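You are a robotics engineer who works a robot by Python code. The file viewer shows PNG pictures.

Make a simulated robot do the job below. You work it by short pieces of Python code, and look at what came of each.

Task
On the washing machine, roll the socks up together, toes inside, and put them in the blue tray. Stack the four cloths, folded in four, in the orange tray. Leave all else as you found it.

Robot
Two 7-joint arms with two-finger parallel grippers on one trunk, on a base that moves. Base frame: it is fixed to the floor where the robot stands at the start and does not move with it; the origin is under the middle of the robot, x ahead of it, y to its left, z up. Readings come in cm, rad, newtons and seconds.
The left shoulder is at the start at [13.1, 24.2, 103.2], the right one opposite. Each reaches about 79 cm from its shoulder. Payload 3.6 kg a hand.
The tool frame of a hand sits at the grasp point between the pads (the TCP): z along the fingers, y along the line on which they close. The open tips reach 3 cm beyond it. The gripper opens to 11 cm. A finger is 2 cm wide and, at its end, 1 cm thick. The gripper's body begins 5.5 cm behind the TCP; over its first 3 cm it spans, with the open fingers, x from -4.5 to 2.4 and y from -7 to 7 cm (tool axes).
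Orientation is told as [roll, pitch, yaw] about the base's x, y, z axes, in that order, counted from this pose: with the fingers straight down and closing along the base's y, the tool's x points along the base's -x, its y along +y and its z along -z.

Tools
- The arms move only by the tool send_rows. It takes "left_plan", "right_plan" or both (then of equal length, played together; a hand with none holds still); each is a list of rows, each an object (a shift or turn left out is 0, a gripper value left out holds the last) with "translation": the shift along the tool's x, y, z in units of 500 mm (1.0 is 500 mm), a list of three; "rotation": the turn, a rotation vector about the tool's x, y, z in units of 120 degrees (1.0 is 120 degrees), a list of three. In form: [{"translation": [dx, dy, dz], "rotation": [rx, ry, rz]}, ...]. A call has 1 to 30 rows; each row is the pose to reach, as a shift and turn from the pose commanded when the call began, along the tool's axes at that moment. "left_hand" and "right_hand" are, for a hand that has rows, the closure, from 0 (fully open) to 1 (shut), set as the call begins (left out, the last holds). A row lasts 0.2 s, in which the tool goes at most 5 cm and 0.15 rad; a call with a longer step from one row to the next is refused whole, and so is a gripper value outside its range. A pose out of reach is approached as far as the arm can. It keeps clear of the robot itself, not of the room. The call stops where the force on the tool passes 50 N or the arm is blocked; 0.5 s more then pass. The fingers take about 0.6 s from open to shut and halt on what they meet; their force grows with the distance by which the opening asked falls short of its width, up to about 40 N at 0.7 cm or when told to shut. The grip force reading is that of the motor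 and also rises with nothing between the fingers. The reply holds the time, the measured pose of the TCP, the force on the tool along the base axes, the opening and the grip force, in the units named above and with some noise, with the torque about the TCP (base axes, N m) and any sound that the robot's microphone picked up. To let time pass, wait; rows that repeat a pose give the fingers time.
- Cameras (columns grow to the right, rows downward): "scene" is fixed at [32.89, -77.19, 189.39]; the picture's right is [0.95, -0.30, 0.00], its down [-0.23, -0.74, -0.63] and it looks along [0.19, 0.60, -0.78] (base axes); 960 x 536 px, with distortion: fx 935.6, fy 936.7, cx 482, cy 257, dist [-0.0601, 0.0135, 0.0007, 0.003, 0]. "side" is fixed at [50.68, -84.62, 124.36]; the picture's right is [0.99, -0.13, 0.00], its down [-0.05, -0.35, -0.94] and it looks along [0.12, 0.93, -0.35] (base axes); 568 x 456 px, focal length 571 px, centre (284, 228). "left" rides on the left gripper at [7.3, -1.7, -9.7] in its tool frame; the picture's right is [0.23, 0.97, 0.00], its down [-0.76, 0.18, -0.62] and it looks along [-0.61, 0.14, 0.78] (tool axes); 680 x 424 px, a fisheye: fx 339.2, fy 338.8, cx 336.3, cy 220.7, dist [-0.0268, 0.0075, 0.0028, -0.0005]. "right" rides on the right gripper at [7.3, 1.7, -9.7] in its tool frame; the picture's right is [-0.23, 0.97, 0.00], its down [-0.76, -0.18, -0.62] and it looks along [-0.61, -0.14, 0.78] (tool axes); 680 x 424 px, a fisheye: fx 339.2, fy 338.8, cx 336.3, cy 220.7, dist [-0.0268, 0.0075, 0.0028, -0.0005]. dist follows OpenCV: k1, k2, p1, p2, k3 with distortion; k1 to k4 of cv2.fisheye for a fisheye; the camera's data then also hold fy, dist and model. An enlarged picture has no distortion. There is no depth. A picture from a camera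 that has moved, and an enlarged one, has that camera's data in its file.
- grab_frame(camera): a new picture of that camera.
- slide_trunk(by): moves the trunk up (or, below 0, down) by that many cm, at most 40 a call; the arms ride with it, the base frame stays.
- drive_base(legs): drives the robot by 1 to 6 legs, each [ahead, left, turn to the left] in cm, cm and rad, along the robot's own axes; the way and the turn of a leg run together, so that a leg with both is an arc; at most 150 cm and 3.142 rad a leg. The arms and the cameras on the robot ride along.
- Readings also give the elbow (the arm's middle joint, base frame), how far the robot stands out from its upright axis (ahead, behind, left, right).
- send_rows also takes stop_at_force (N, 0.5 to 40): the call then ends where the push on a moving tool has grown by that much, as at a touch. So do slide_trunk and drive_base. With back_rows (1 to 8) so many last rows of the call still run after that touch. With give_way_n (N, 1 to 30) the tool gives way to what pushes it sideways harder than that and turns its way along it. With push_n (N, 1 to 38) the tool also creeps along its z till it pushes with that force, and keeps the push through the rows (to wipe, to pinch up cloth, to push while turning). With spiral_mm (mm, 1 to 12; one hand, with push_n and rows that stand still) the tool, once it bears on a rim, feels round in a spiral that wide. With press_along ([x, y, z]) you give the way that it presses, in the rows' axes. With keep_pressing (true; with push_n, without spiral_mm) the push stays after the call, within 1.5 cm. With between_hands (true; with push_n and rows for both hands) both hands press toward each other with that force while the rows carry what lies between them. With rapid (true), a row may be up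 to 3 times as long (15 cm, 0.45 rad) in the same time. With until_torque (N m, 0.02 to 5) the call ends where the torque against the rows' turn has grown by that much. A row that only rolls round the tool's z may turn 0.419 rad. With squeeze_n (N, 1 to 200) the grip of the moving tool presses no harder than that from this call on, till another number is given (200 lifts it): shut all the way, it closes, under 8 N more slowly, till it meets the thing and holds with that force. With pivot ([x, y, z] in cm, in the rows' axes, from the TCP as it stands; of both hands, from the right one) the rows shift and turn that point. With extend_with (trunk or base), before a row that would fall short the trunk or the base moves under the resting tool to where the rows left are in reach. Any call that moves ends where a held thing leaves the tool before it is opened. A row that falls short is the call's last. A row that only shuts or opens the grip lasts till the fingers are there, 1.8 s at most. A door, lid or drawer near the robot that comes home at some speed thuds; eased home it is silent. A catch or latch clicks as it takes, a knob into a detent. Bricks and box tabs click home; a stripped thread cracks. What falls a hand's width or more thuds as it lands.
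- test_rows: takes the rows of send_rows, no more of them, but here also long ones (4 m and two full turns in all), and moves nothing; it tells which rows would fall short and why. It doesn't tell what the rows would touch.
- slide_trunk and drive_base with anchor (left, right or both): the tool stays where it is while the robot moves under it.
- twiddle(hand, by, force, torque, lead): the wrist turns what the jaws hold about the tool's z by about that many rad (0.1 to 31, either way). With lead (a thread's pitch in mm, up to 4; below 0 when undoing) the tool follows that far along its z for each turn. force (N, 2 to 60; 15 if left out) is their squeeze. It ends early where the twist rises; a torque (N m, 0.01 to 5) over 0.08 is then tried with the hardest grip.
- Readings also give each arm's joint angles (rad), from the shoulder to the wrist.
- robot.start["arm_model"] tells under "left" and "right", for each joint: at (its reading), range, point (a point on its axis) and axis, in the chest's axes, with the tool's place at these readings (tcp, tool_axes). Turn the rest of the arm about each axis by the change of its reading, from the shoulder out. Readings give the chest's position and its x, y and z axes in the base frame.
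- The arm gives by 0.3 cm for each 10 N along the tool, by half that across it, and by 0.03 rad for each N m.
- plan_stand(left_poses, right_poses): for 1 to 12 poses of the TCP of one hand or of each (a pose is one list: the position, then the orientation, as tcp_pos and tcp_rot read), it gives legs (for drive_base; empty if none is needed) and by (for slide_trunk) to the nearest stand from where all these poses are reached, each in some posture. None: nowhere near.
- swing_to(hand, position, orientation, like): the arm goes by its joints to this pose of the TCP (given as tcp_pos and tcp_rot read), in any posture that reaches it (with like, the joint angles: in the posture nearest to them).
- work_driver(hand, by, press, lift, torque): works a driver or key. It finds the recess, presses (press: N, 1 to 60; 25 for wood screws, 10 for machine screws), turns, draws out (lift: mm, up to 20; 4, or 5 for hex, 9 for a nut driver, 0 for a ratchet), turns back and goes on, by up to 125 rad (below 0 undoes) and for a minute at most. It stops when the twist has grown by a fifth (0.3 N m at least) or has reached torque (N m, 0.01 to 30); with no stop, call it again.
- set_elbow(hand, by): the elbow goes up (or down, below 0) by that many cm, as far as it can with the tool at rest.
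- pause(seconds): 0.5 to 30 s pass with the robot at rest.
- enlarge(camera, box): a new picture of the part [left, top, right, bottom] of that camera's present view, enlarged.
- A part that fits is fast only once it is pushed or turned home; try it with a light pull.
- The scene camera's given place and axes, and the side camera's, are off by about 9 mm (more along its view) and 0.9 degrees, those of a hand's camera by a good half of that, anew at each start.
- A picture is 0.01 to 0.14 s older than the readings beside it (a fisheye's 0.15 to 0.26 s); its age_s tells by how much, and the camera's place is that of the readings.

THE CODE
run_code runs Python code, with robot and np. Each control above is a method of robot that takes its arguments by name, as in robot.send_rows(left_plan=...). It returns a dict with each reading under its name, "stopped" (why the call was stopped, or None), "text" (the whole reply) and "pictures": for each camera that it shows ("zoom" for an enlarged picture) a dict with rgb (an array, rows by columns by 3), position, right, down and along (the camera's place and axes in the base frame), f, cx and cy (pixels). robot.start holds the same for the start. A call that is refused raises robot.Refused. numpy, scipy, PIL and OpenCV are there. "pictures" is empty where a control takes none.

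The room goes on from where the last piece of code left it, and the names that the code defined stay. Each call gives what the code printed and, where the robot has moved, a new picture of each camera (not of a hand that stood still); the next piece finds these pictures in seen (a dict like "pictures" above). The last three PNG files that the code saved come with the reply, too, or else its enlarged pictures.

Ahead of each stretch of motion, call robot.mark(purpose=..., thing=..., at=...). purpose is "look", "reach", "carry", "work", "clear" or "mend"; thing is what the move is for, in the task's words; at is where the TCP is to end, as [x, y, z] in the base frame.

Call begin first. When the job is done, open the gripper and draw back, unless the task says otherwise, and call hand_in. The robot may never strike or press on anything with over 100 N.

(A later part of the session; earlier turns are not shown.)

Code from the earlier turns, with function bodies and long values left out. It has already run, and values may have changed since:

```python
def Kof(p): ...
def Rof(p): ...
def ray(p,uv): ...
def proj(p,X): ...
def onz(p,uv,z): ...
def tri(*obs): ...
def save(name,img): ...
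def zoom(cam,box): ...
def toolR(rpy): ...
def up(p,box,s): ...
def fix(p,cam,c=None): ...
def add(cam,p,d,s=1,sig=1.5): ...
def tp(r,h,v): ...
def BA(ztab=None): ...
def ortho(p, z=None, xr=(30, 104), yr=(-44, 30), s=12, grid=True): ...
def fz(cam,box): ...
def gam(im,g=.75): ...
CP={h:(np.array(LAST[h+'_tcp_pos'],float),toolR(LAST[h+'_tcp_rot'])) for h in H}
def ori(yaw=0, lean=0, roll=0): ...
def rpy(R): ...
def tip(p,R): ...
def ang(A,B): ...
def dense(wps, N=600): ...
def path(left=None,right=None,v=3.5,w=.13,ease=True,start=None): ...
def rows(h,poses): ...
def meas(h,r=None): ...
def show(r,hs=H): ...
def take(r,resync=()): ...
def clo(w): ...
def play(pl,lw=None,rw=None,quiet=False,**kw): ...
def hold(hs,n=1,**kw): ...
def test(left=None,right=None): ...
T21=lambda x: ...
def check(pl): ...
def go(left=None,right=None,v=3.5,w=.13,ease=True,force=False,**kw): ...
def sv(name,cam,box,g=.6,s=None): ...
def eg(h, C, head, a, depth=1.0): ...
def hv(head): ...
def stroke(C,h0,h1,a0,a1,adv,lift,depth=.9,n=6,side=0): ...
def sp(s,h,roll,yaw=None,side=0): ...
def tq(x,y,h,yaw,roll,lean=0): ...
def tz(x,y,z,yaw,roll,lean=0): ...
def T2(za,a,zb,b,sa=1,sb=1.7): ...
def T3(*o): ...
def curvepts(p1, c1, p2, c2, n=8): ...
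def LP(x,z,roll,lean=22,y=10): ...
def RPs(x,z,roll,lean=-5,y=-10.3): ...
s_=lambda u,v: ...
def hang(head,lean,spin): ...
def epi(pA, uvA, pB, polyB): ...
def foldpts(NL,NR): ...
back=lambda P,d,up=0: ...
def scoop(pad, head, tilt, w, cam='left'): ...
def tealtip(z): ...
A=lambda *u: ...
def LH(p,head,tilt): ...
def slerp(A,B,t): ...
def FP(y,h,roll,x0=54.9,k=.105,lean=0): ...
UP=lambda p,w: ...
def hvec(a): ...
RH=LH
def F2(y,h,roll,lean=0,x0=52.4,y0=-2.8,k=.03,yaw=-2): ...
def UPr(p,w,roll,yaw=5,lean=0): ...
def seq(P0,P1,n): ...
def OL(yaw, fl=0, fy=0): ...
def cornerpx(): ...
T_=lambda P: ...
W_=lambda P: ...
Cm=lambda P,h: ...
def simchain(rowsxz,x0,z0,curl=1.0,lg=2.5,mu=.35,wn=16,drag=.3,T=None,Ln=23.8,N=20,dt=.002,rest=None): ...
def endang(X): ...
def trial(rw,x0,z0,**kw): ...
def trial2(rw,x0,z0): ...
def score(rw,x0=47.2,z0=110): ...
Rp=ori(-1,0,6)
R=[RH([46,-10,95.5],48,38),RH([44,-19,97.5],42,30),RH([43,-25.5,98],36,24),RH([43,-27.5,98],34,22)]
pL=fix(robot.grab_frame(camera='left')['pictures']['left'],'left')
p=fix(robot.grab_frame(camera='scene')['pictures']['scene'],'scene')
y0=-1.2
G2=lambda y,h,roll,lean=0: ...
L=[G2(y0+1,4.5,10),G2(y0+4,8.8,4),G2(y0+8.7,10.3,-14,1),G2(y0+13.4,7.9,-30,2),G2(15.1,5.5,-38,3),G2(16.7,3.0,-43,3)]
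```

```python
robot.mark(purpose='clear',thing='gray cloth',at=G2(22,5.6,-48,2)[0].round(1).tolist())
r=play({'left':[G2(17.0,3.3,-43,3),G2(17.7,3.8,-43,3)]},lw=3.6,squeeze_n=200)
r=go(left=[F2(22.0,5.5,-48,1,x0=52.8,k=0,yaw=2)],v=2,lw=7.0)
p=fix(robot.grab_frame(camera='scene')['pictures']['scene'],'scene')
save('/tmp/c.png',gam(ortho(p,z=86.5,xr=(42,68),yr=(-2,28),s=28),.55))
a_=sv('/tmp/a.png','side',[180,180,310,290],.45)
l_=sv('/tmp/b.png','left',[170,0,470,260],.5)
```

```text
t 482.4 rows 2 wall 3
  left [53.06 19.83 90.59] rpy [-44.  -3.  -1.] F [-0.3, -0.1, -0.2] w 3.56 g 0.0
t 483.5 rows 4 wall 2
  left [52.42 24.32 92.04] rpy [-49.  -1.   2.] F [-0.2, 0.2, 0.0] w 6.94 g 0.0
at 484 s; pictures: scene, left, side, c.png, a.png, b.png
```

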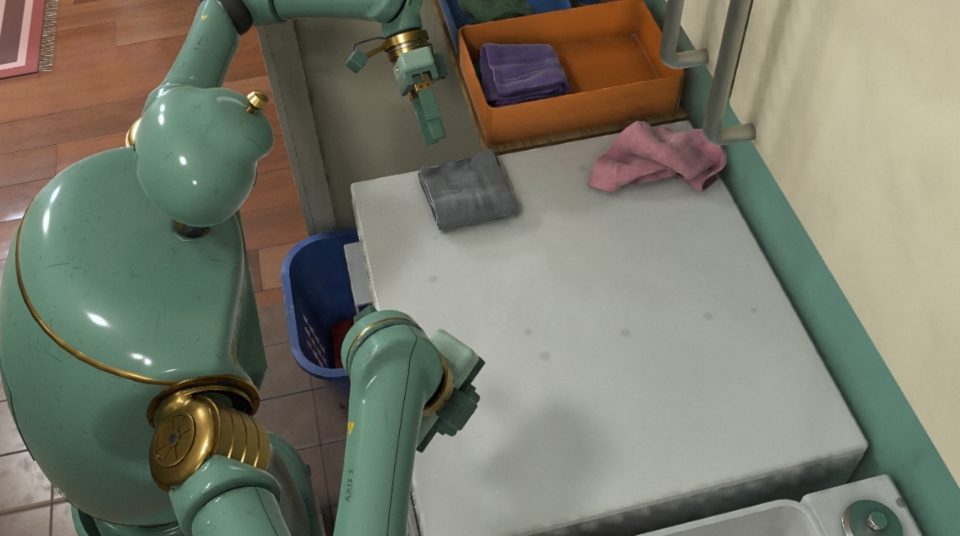

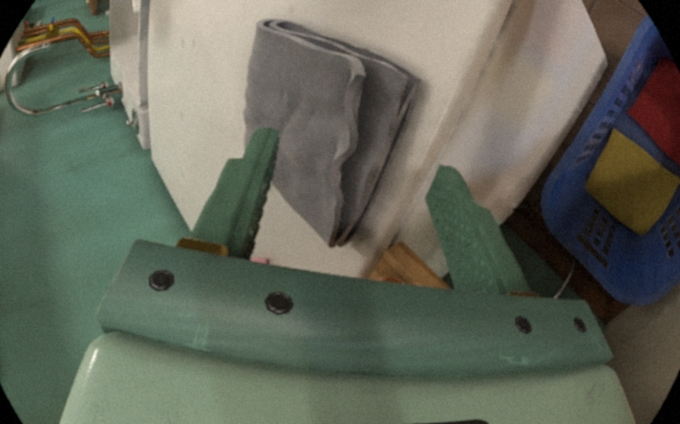

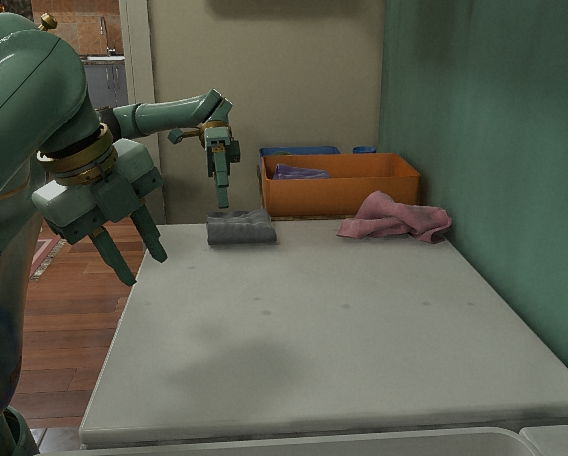

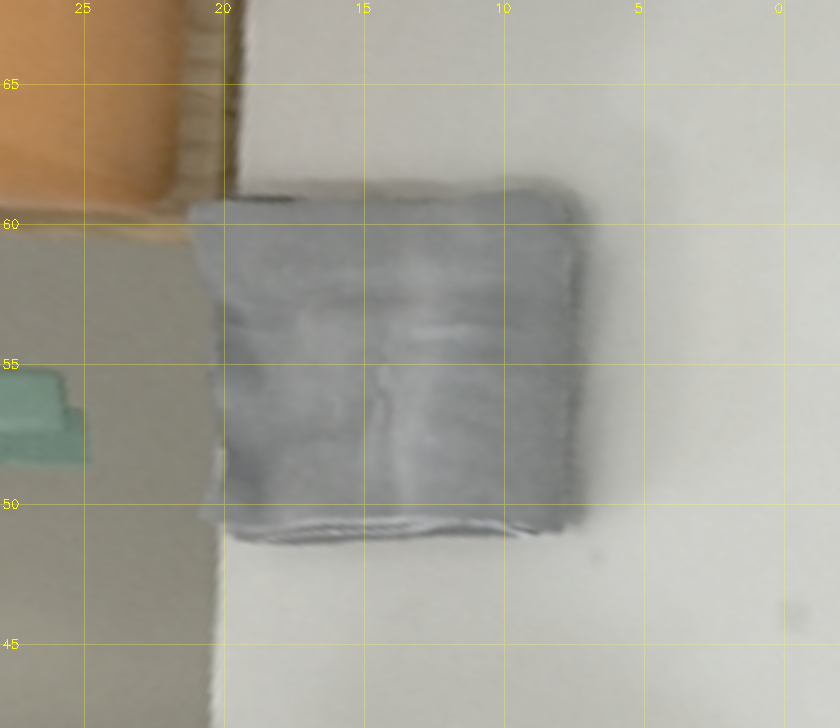

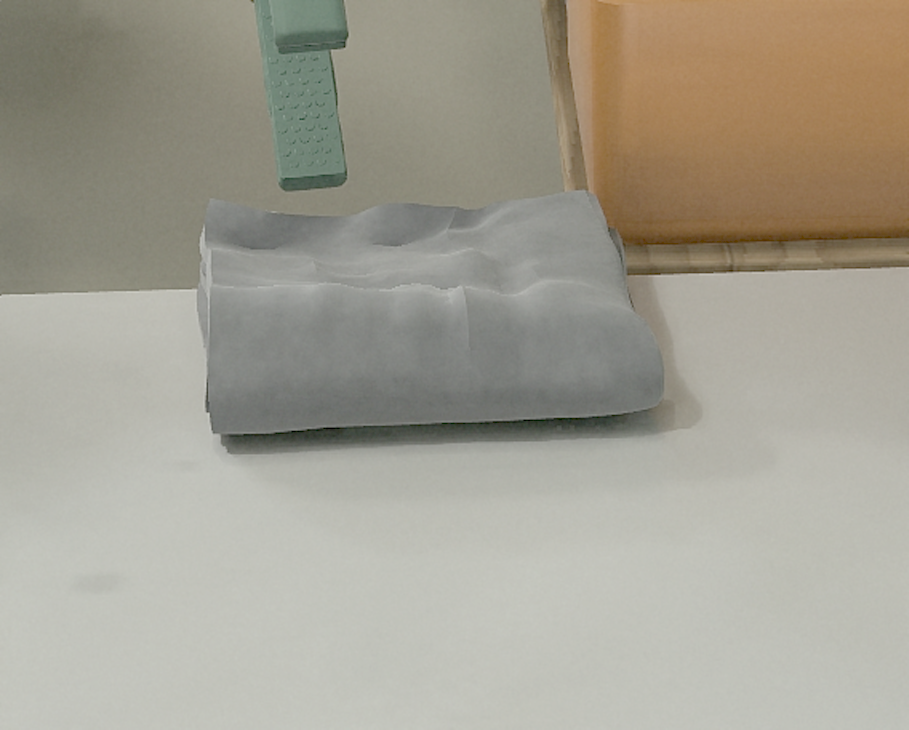

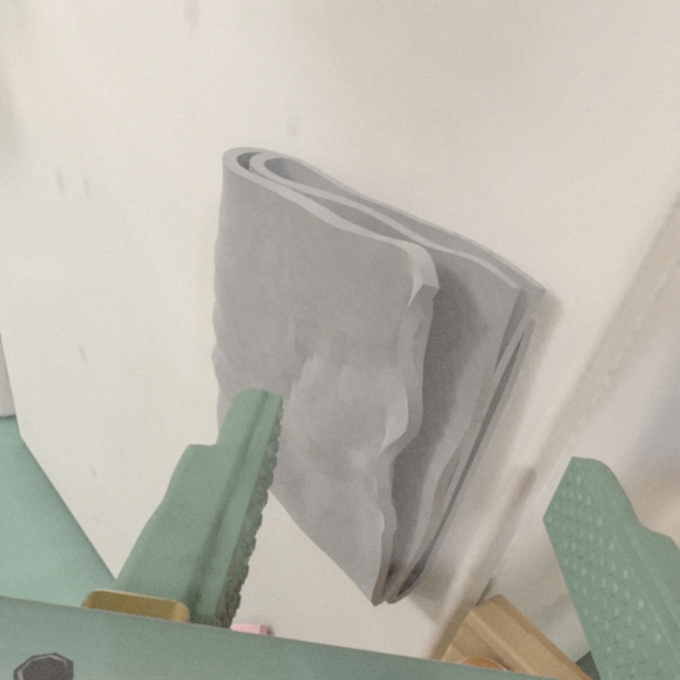

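```python
for uv,z in (((432,287),88.3),((520,290),86.8),((545,291),86.0),((533,320),85.3)): print(onz(l_,uv,z))
print(tri((l_,(432,287)),(a_,(210/1.6,200/1.6))))
```

```text
[[49.56 19.42 88.3 ]]
[[49.07 20.91 86.8 ]]
[[49.04 21.09 86.  ]]
[[50.02 20.64 85.3 ]]
(array([49.45, 19.32, 88.17]), array([0.15, 0.15]))
at 484 s; pictures: none, as the robot has not moved
```

```python
robot.mark(purpose='reach',thing='gray cloth',at=UPr([50,21.5,86.4],1.2,-58)[0].round(1).tolist())
W=7.6
pl=path([UP([52.2,18.2,90],W),UP([52.0,17.4,87.6],W),UP([52.0,17.3,86.35],W)],v=1.8)
st={'left':pl['left'][-1]}
pl['left']+=path([UP([50.0,20.8,86.3],W)],v=1.4,start=st)['left']
assert not check(pl)
r=play(pl,lw=W)
l_=sv('/tmp/b.png','left',[150,20,500,280],.5)
a_=sv('/tmp/a.png','side',[170,180,300,290],.45)
```

```text
t 485.9 rows 10 wall 5
  left [49.45 25.4  85.02] rpy [-51.  -0.   5.] F [0.9, -1.2, 4.0] w 7.69 g 2.1
at 486 s; pictures: scene, left, side, b.png, a.png
```

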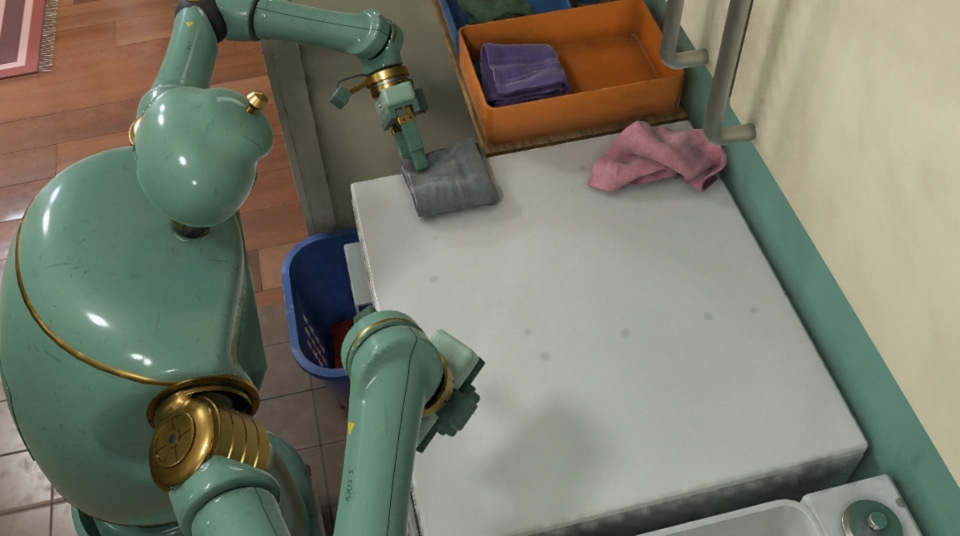

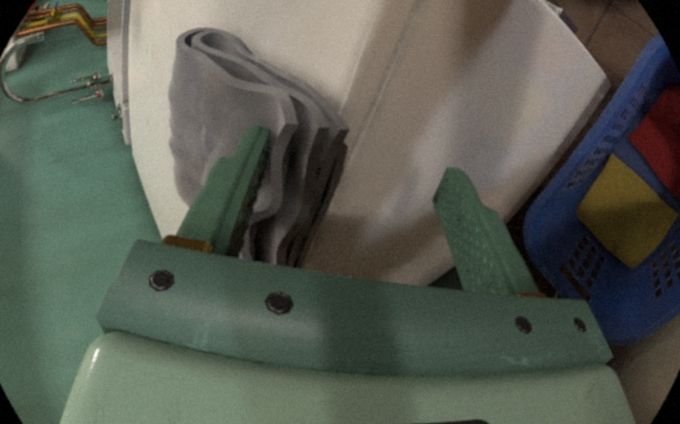

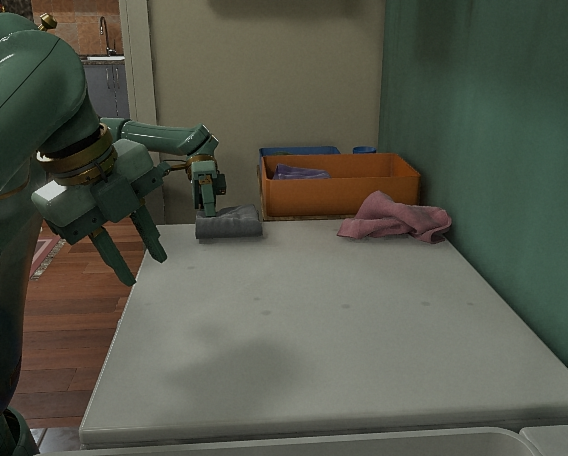

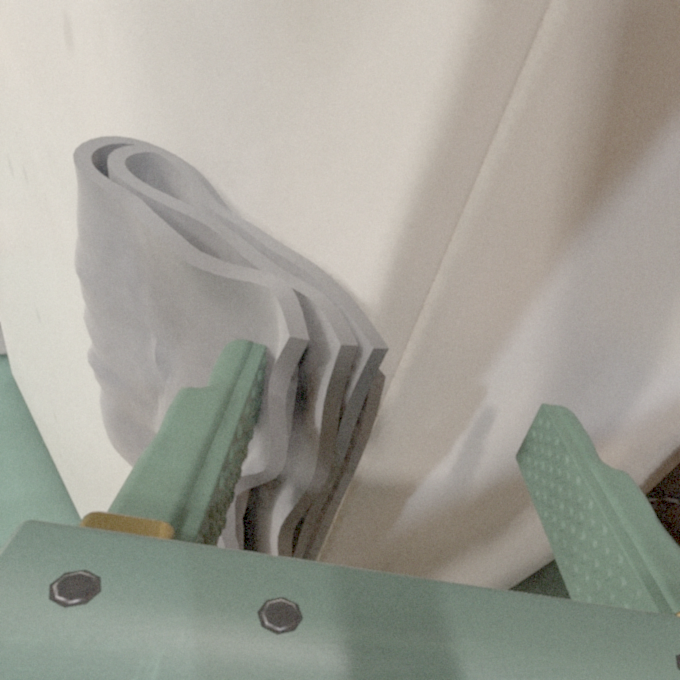

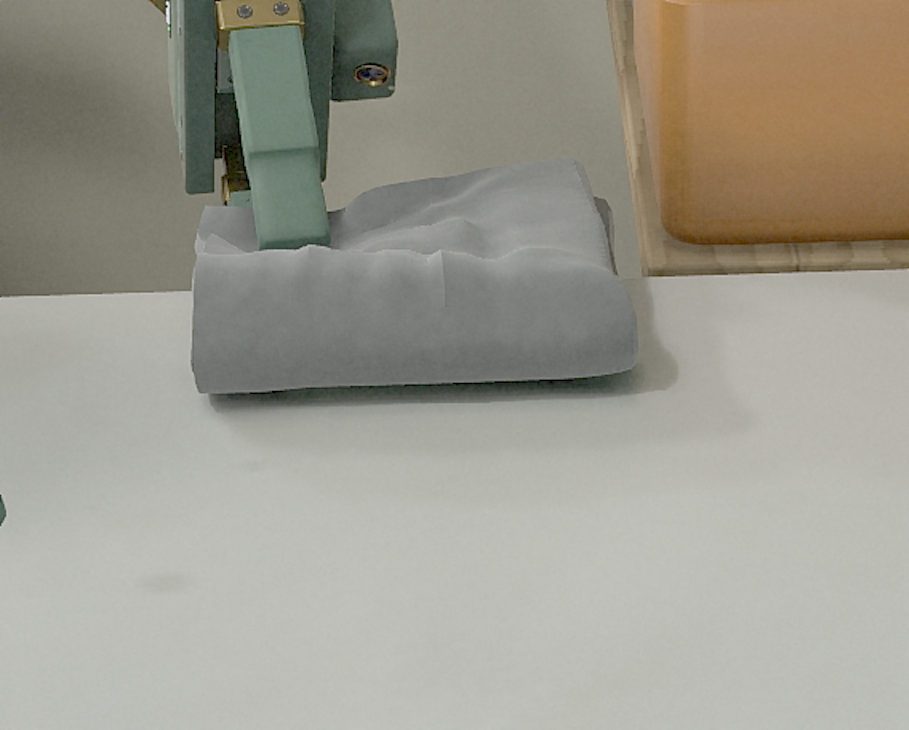

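```python
ws=np.linspace(7.6,1.15,13)[1:]
pl={'left':[UPr([50,20.85+.2*i/11,86.35+.2*i/11],w,-50.5) for i,w in enumerate(ws)]}
pl['left']+=[pl['left'][-1]]*2
r=play(pl,lw=0,squeeze_n=22)
l_=sv('/tmp/b.png','left',[250,30,470,250],.5,1.3)
```

```text
t 489.1 rows 14 wall 14
  left [49.57 23.84 87.77] rpy [-51.   0.   5.] F [0.3, 2.1, 4.3] w 1.08 g 17.1
at 489 s; pictures: scene, left, side, b.png
```

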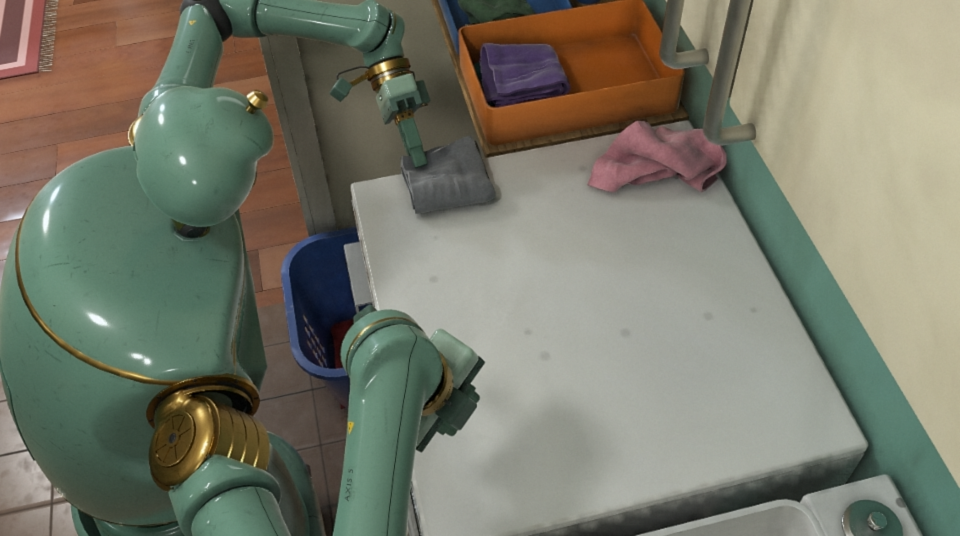

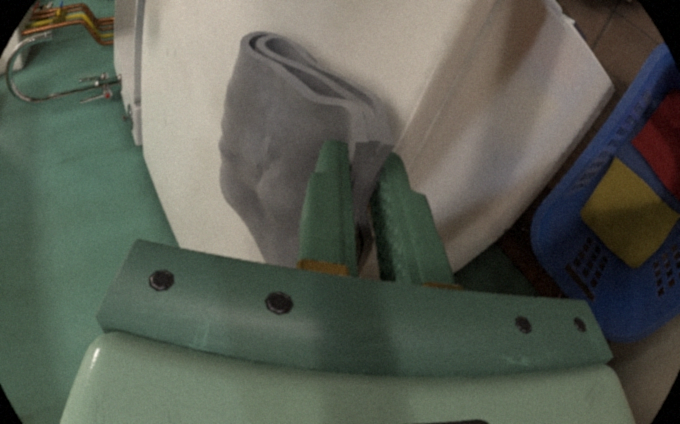

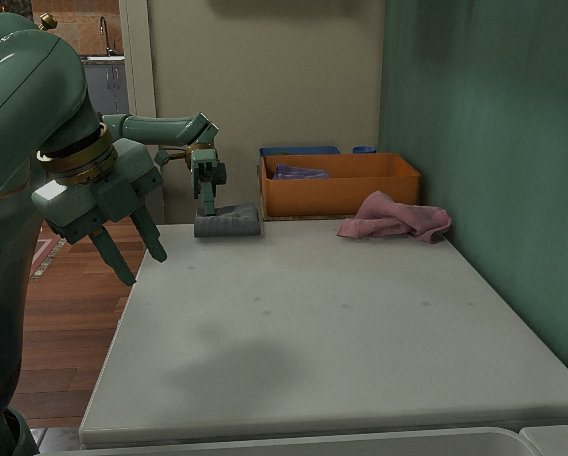

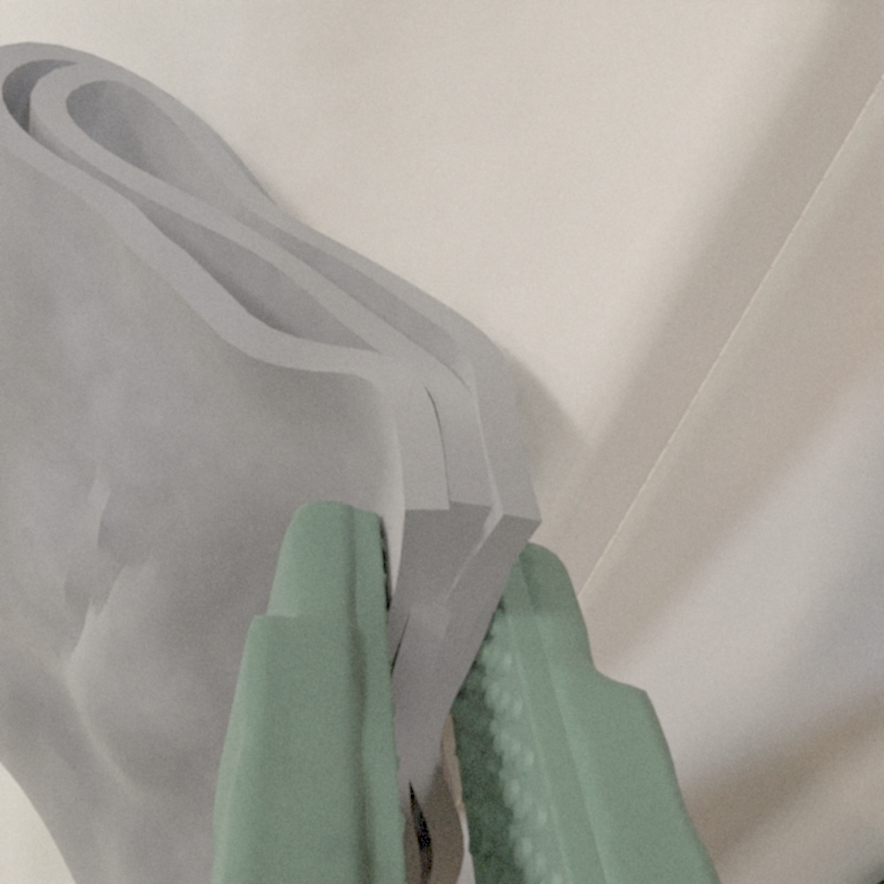

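```python
L=[tip([50,21.5,87.6],ori(5,0,-50)),tip([50.2,20.5,91],ori(5,2,-41)),tip([51,18.5,96.5],ori(3,8,-27)),tip([52.5,18,102.3],OL(-14,14,-18)),tip([59,24,106],OL(-48,20,-13)),tip([67.5,33.5,106.3],OL(-80,22,-9)),tip([71.8,37.2,104.6],OL(-87,23,-8))]
L2=[tip([73.2,37.5,102.5],OL(-86,23,-8)),tip([73,37.5,100.3],OL(-86,25,-8)),tip([70.5,37.5,97.7],OL(-87,29,-8)),tip([68.1,37.5,95.2],OL(-88,30,-7)),tip([67,37.5,93.2],OL(-88,28,-6))]
print(check(path(L+L2,v=2.6)))
t=check(path(L,v=2.6)); print(t)
if not t:
    robot.mark(purpose='carry',thing='gray cloth',at=L2[-1][0].round(1).tolist())
    r=go(left=L,v=2.6)
    a_=sv('/tmp/a.png','side',[240,90,380,220],.5)
    b_=sv('/tmp/b.png','left',[170,0,570,300],.5,1.4)
    c_=sv('/tmp/c.png','scene',[440,0,660,150],.55)
```

```text
None
None
  resync left [-0.37  0.38 -0.54] 0.02
t 493.8 rows 21 wall 23
  left [ 70.27  38.   106.79] rpy [ 23. -10. -90.] F [0.0, 0.5, -0.3] w 0.99 g 21.2
at 494 s; pictures: scene, left, side, a.png, b.png, c.png
```

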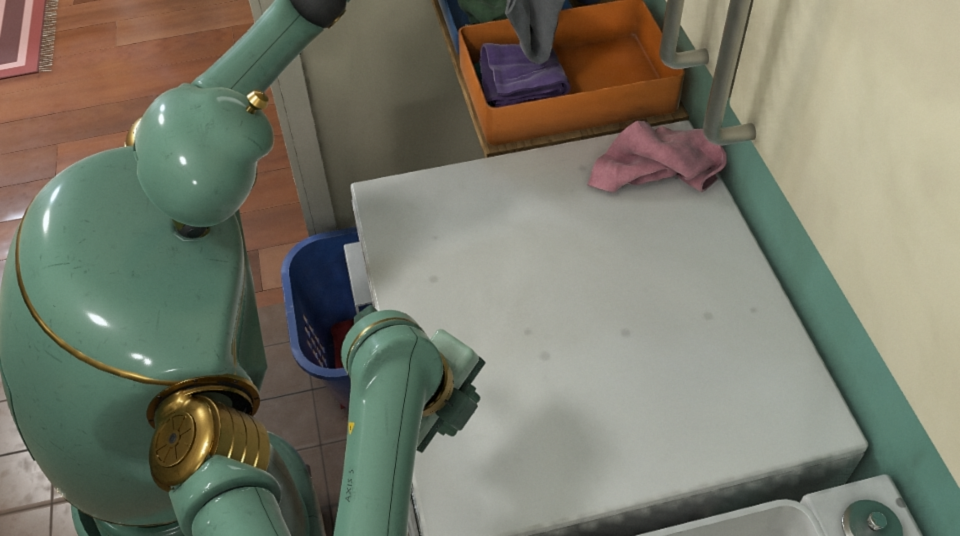

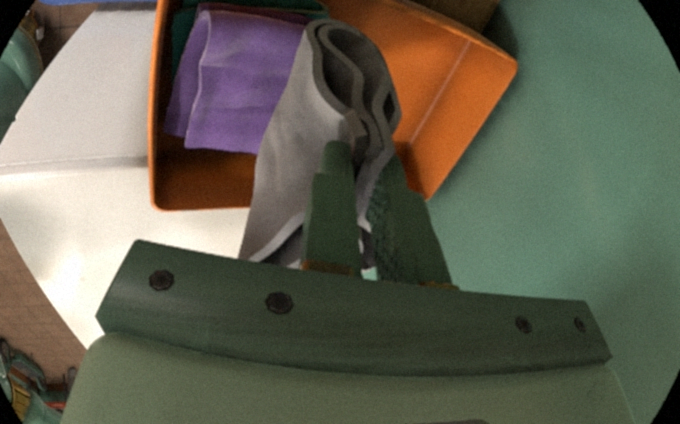

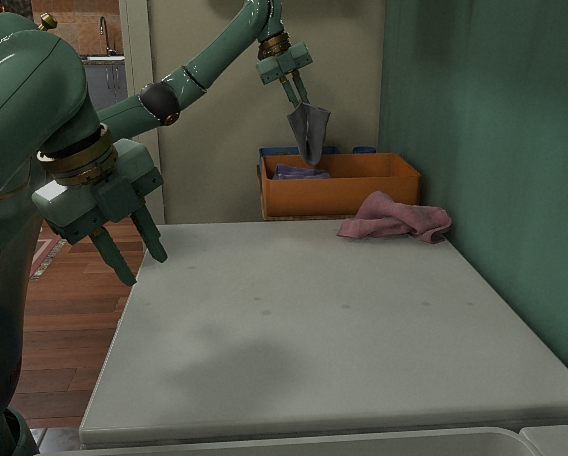

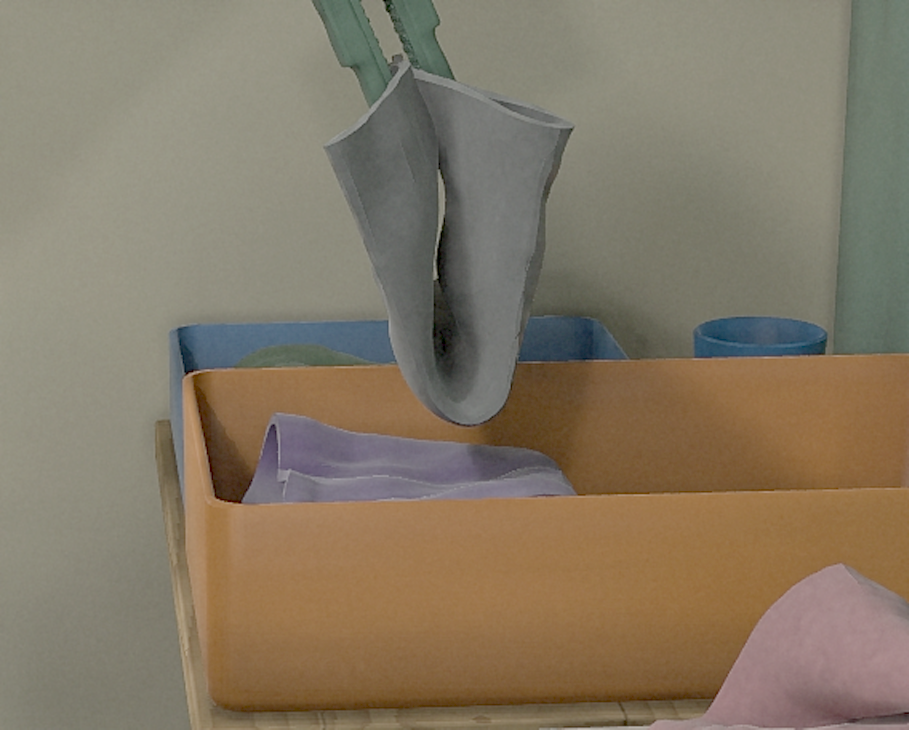

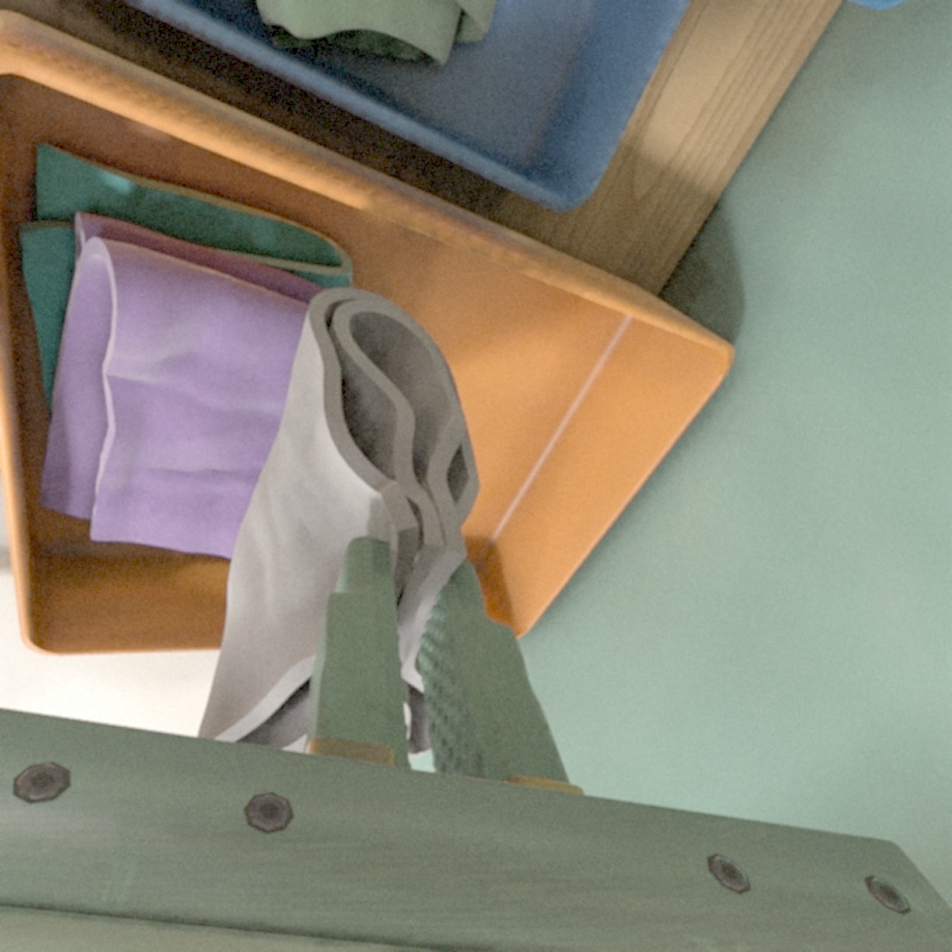

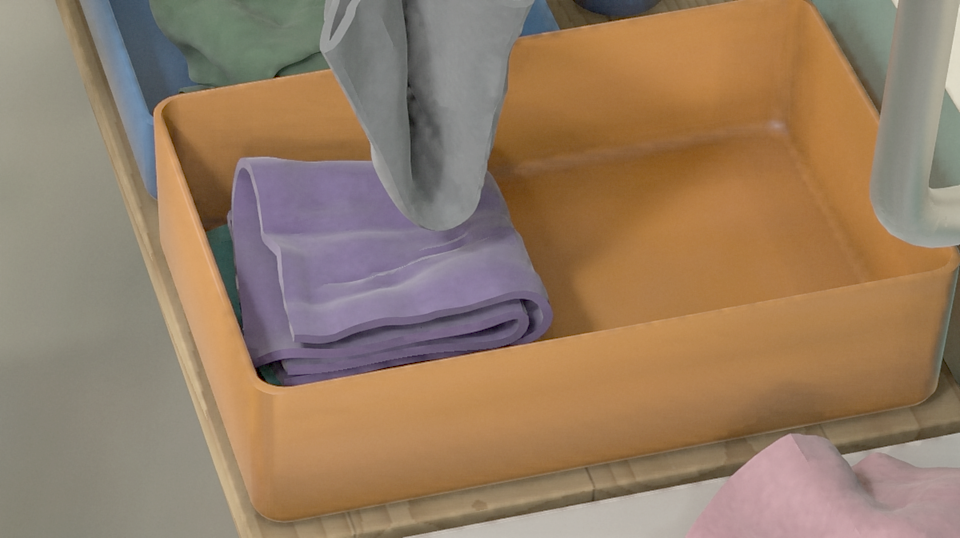

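```python
s1=1.6;s2=1.4
print('bottom right end',tri((a_,(470/s1,426/s1)),(c_,(440,230))))
print('bottom left end',onz(b_,(345/s2,290/s2),95),onz(b_,(345/s2,290/s2),96))
print('purple NL peak',tri((a_,(277/s1,414/s1)),(c_,(243,158)),(b_,(97/s2,238/s2))))
print('purple NR top',tri((a_,(287/s1,472/s1)),(c_,(293,338)),(b_,(93/s2,540/s2))))
print('purple NR third',tri((c_,(254,362)),(b_,(44/s2,505/s2))))
print('purple FL',tri((a_,(530/s1,450/s1)),(c_,(470,162))),'FR',onz(c_,(530,292),90.5),onz(c_,(552,315),89))
print(CP['left'][0],meas('left')[0])
```

```text
bottom right end (array([71.42, 30.37, 93.04]), array([0.1, 0.1]))
bottom left end [[72.04 41.17 95.  ]] [[71.63 41.44 96.  ]]
purple NL peak (array([65.29, 40.  , 91.18]), array([0.09, 0.16, 0.08]))
purple NR top (array([64.28, 28.38, 91.39]), array([0.71, 0.77, 0.41]))
purple NR third (array([62.55, 28.86, 89.12]), array([0.2, 0.2]))
purple FL (array([75.36, 37.91, 89.93]), array([0.02, 0.02])) FR [[74.78 28.05 90.5 ]] [[75.84 27.91 89.  ]]
[ 70.27  38.   106.79] [ 70.27  38.   106.79]
at 494 s; pictures: none, as the robot has not moved
```

```python
L2=[tip([73.9,35.7,102.3],OL(-87,25,-10)),tip([74.0,35.8,100.0],OL(-87,27,-10)),tip([71.3,36.5,97.5],OL(-88,30,-9)),tip([68.5,37.1,95.0],OL(-88,31,-8)),tip([66.9,37.3,93.0],OL(-89,28,-6))]
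r=go(left=L2,v=1.8,w=.1)
a_=sv('/tmp/a.png','side',[240,110,380,220],.5)
b_=sv('/tmp/b.png','left',[170,0,570,300],.5,1.4)
c_=sv('/tmp/c.png','scene',[440,0,660,150],.55)
```

```text
t 497.0 rows 11 wall 14
  left [65.48 37.7  95.68] rpy [ 28.  -5. -92.] F [0.1, 0.5, 0.0] w 0.99 g 20.6
at 497 s; pictures: scene, left, side, a.png, b.png, c.png
```

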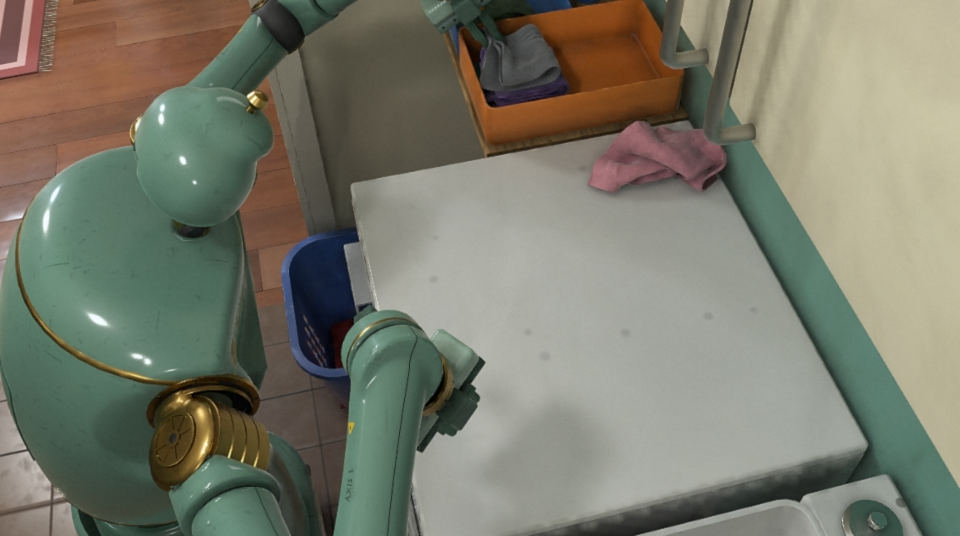

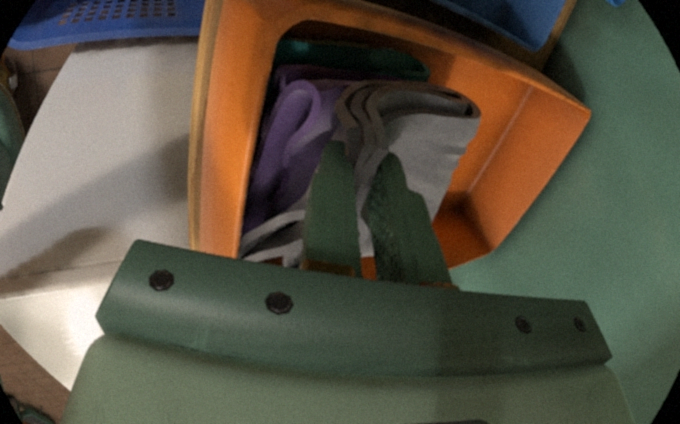

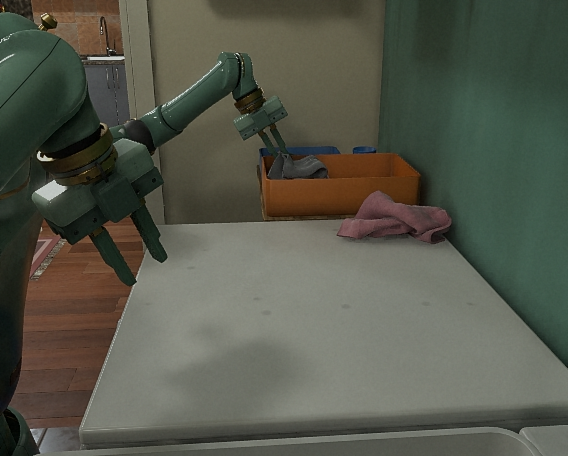

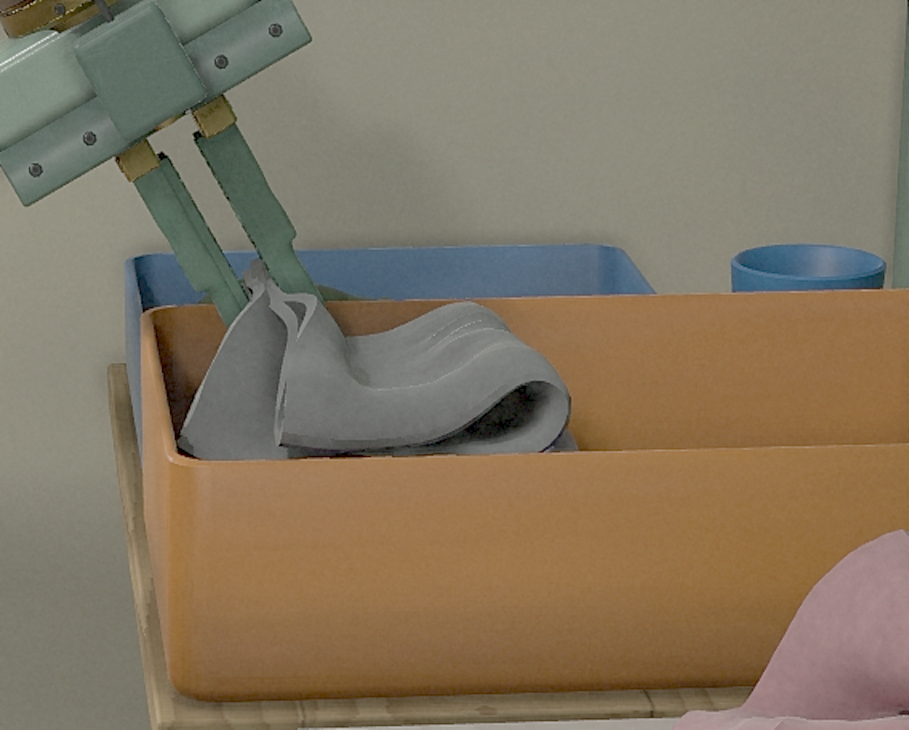

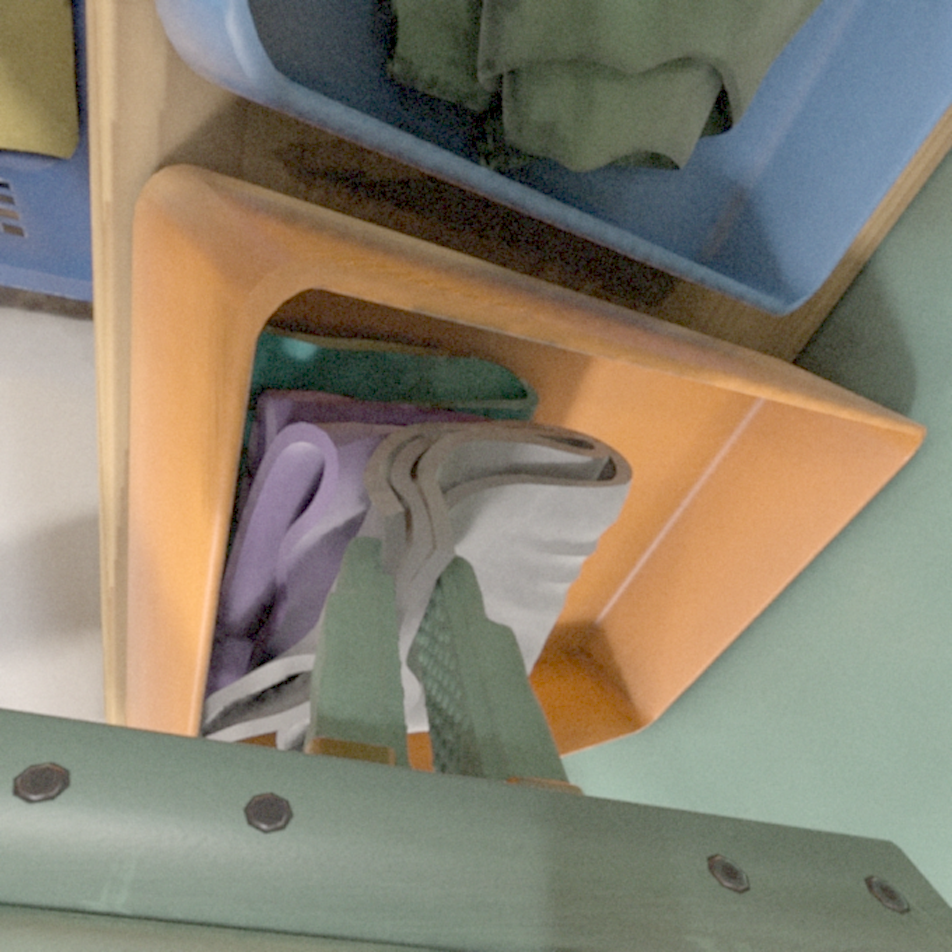

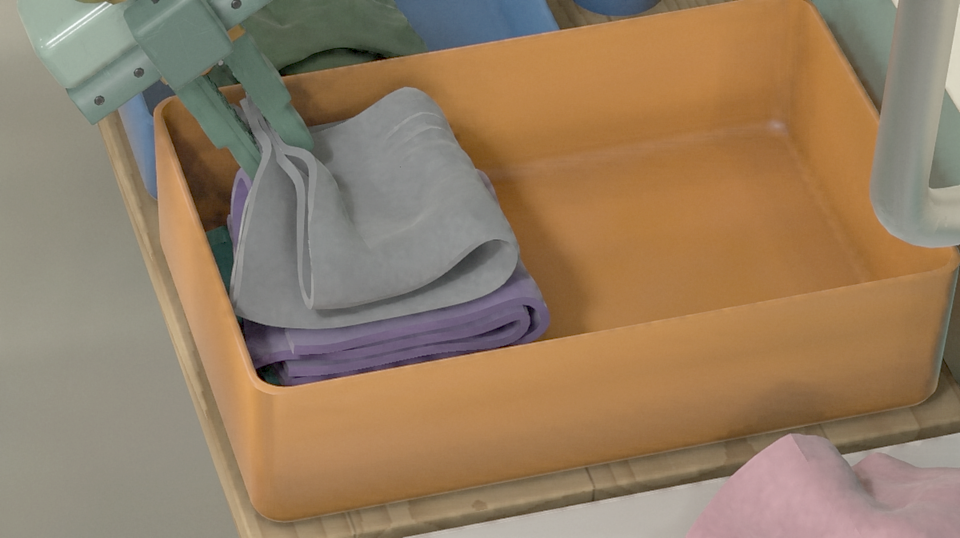

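```python
R_=OL(-89,28,-6)
robot.mark(purpose='clear',thing='gray cloth',at=tip([62.5,37,100],R_)[0].round(1).tolist())
r=play({'left':[tip([66.6,37.3,93.4],R_),tip([65.8,37.3,94.4],R_)]},lw=3.3,squeeze_n=200)
r=go(left=[tip([64,37.3,97],R_),tip([62.5,36.5,100],R_)],v=2.2)
a_=sv('/tmp/a.png','side',[240,110,380,220],.5)
b_=sv('/tmp/b.png','left',[200,0,520,260],.5,1.4)
c_=sv('/tmp/c.png','scene',[455,5,605,115],.55)
```

```text
t 497.8 rows 2 wall 4
  left [64.35 37.66 97.04] rpy [ 28.  -5. -92.] F [-0.4, 0.5, 0.4] w 3.29 g 0.0
t 499.5 rows 5 wall 4
  left [ 61.06  36.86 102.65] rpy [ 28.  -5. -92.] F [0.0, 0.4, -0.1] w 3.29 g 0.1
at 500 s; pictures: scene, left, side, a.png, b.png, c.png
```

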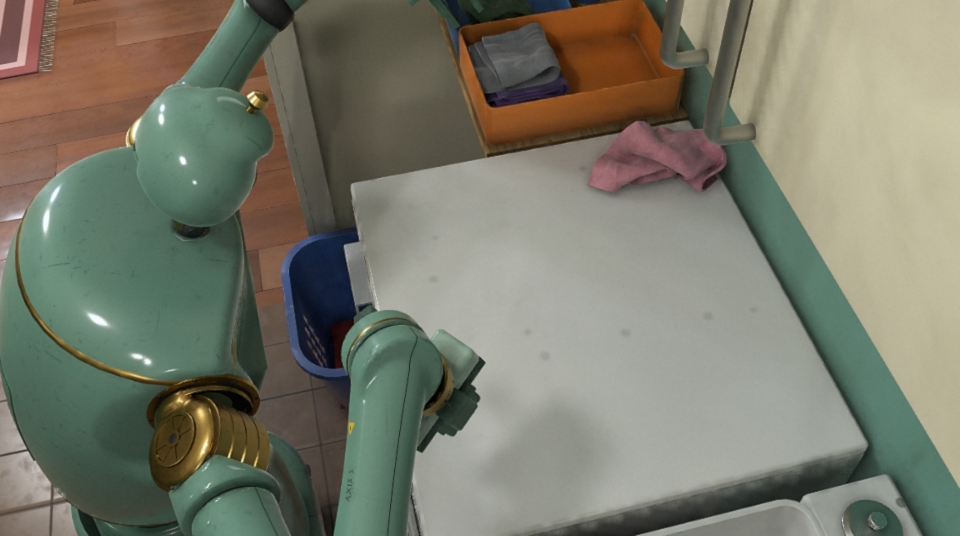

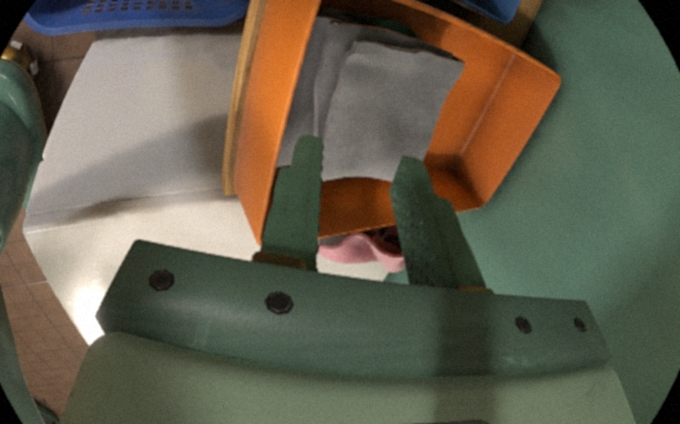

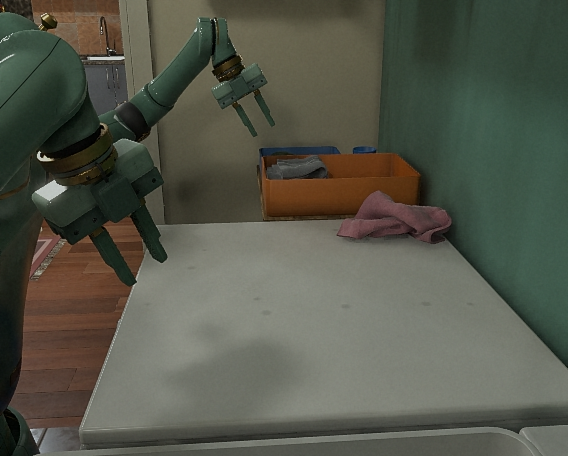

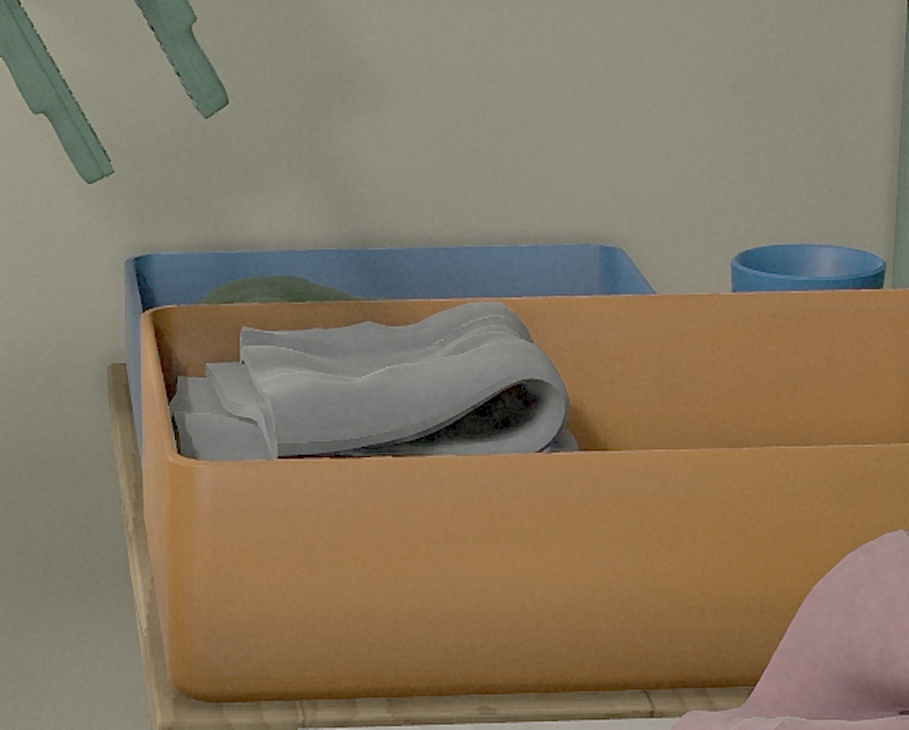

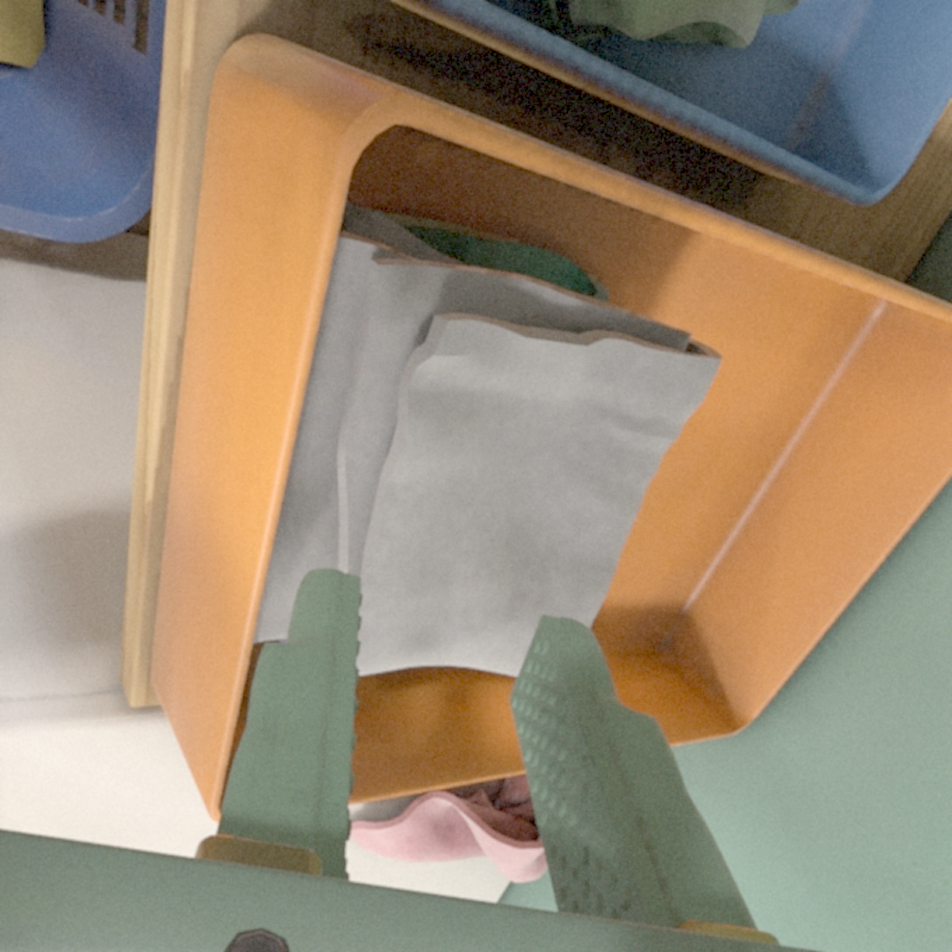

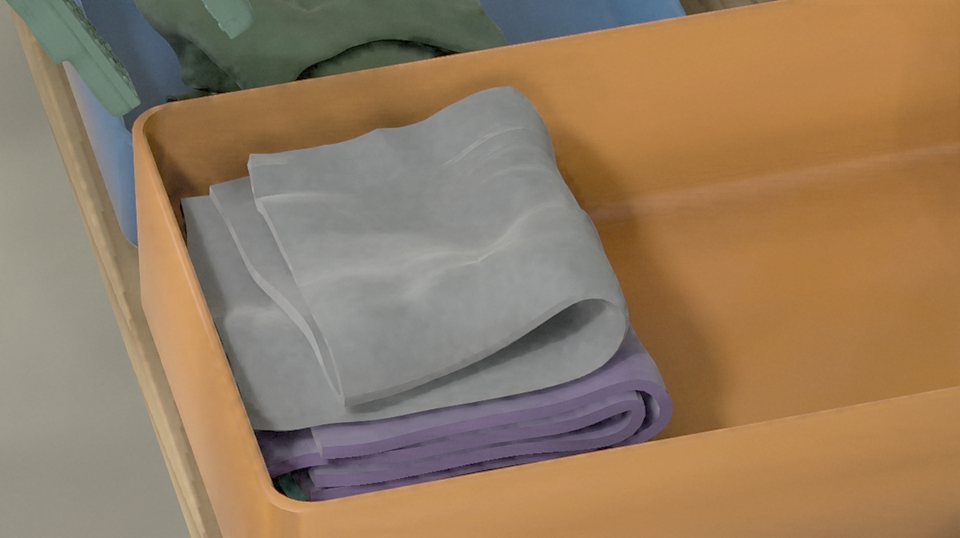

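```python
ct=tri((c_,(251,158)),(a_,(243/s1,332/s1)),(b_,(437/s2,316/s2))); print('top',ct)
c3=tri((c_,(211,189)),(a_,(207/s1,367/s1)),(b_,(375/s2,258/s2))); print('third',c3)
c2=tri((c_,(181,201)),(a_,(178/s1,380/s1)),(b_,(340/s2,236/s2))); print('second',c2)
print('first',[onz(b_,(346/s2,206/s2),z) for z in (89,90,90.7)])
print('upper tube end',tri((c_,(346,404)),(a_,(276/s1,452/s1))), 'lower',onz(c_,(252,428),90.3))
print('fold R',tri((c_,(628,325)),(a_,(569/s1,405/s1))),'foldL top',tri((c_,(505,87)),(a_,(490/s1,303/s1))))
l_=sv('/tmp/b.png','left',[290,0,410,90],.45,1.4)
```

```text
top (array([65.25, 40.02, 92.36]), array([0.18, 0.24, 0.33]))
third (array([64.06, 40.63, 90.95]), array([0.23, 0.21, 0.39]))
second (array([63.14, 40.86, 90.51]), array([0.3 , 0.3 , 0.55]))
first [array([[64.49, 41.11, 89.  ]]), array([[64.02, 41.28, 90.  ]]), array([[63.68, 41.41, 90.7 ]])]
upper tube end (array([64.94, 29.02, 90.99]), array([0.03, 0.03])) lower [[62.  29.6 90.3]]
fold R (array([74.29, 28.44, 92.32]), array([0.05, 0.05])) foldL top (array([74.03, 40.57, 92.74]), array([0.08, 0.08]))
at 500 s; pictures: b.png
```

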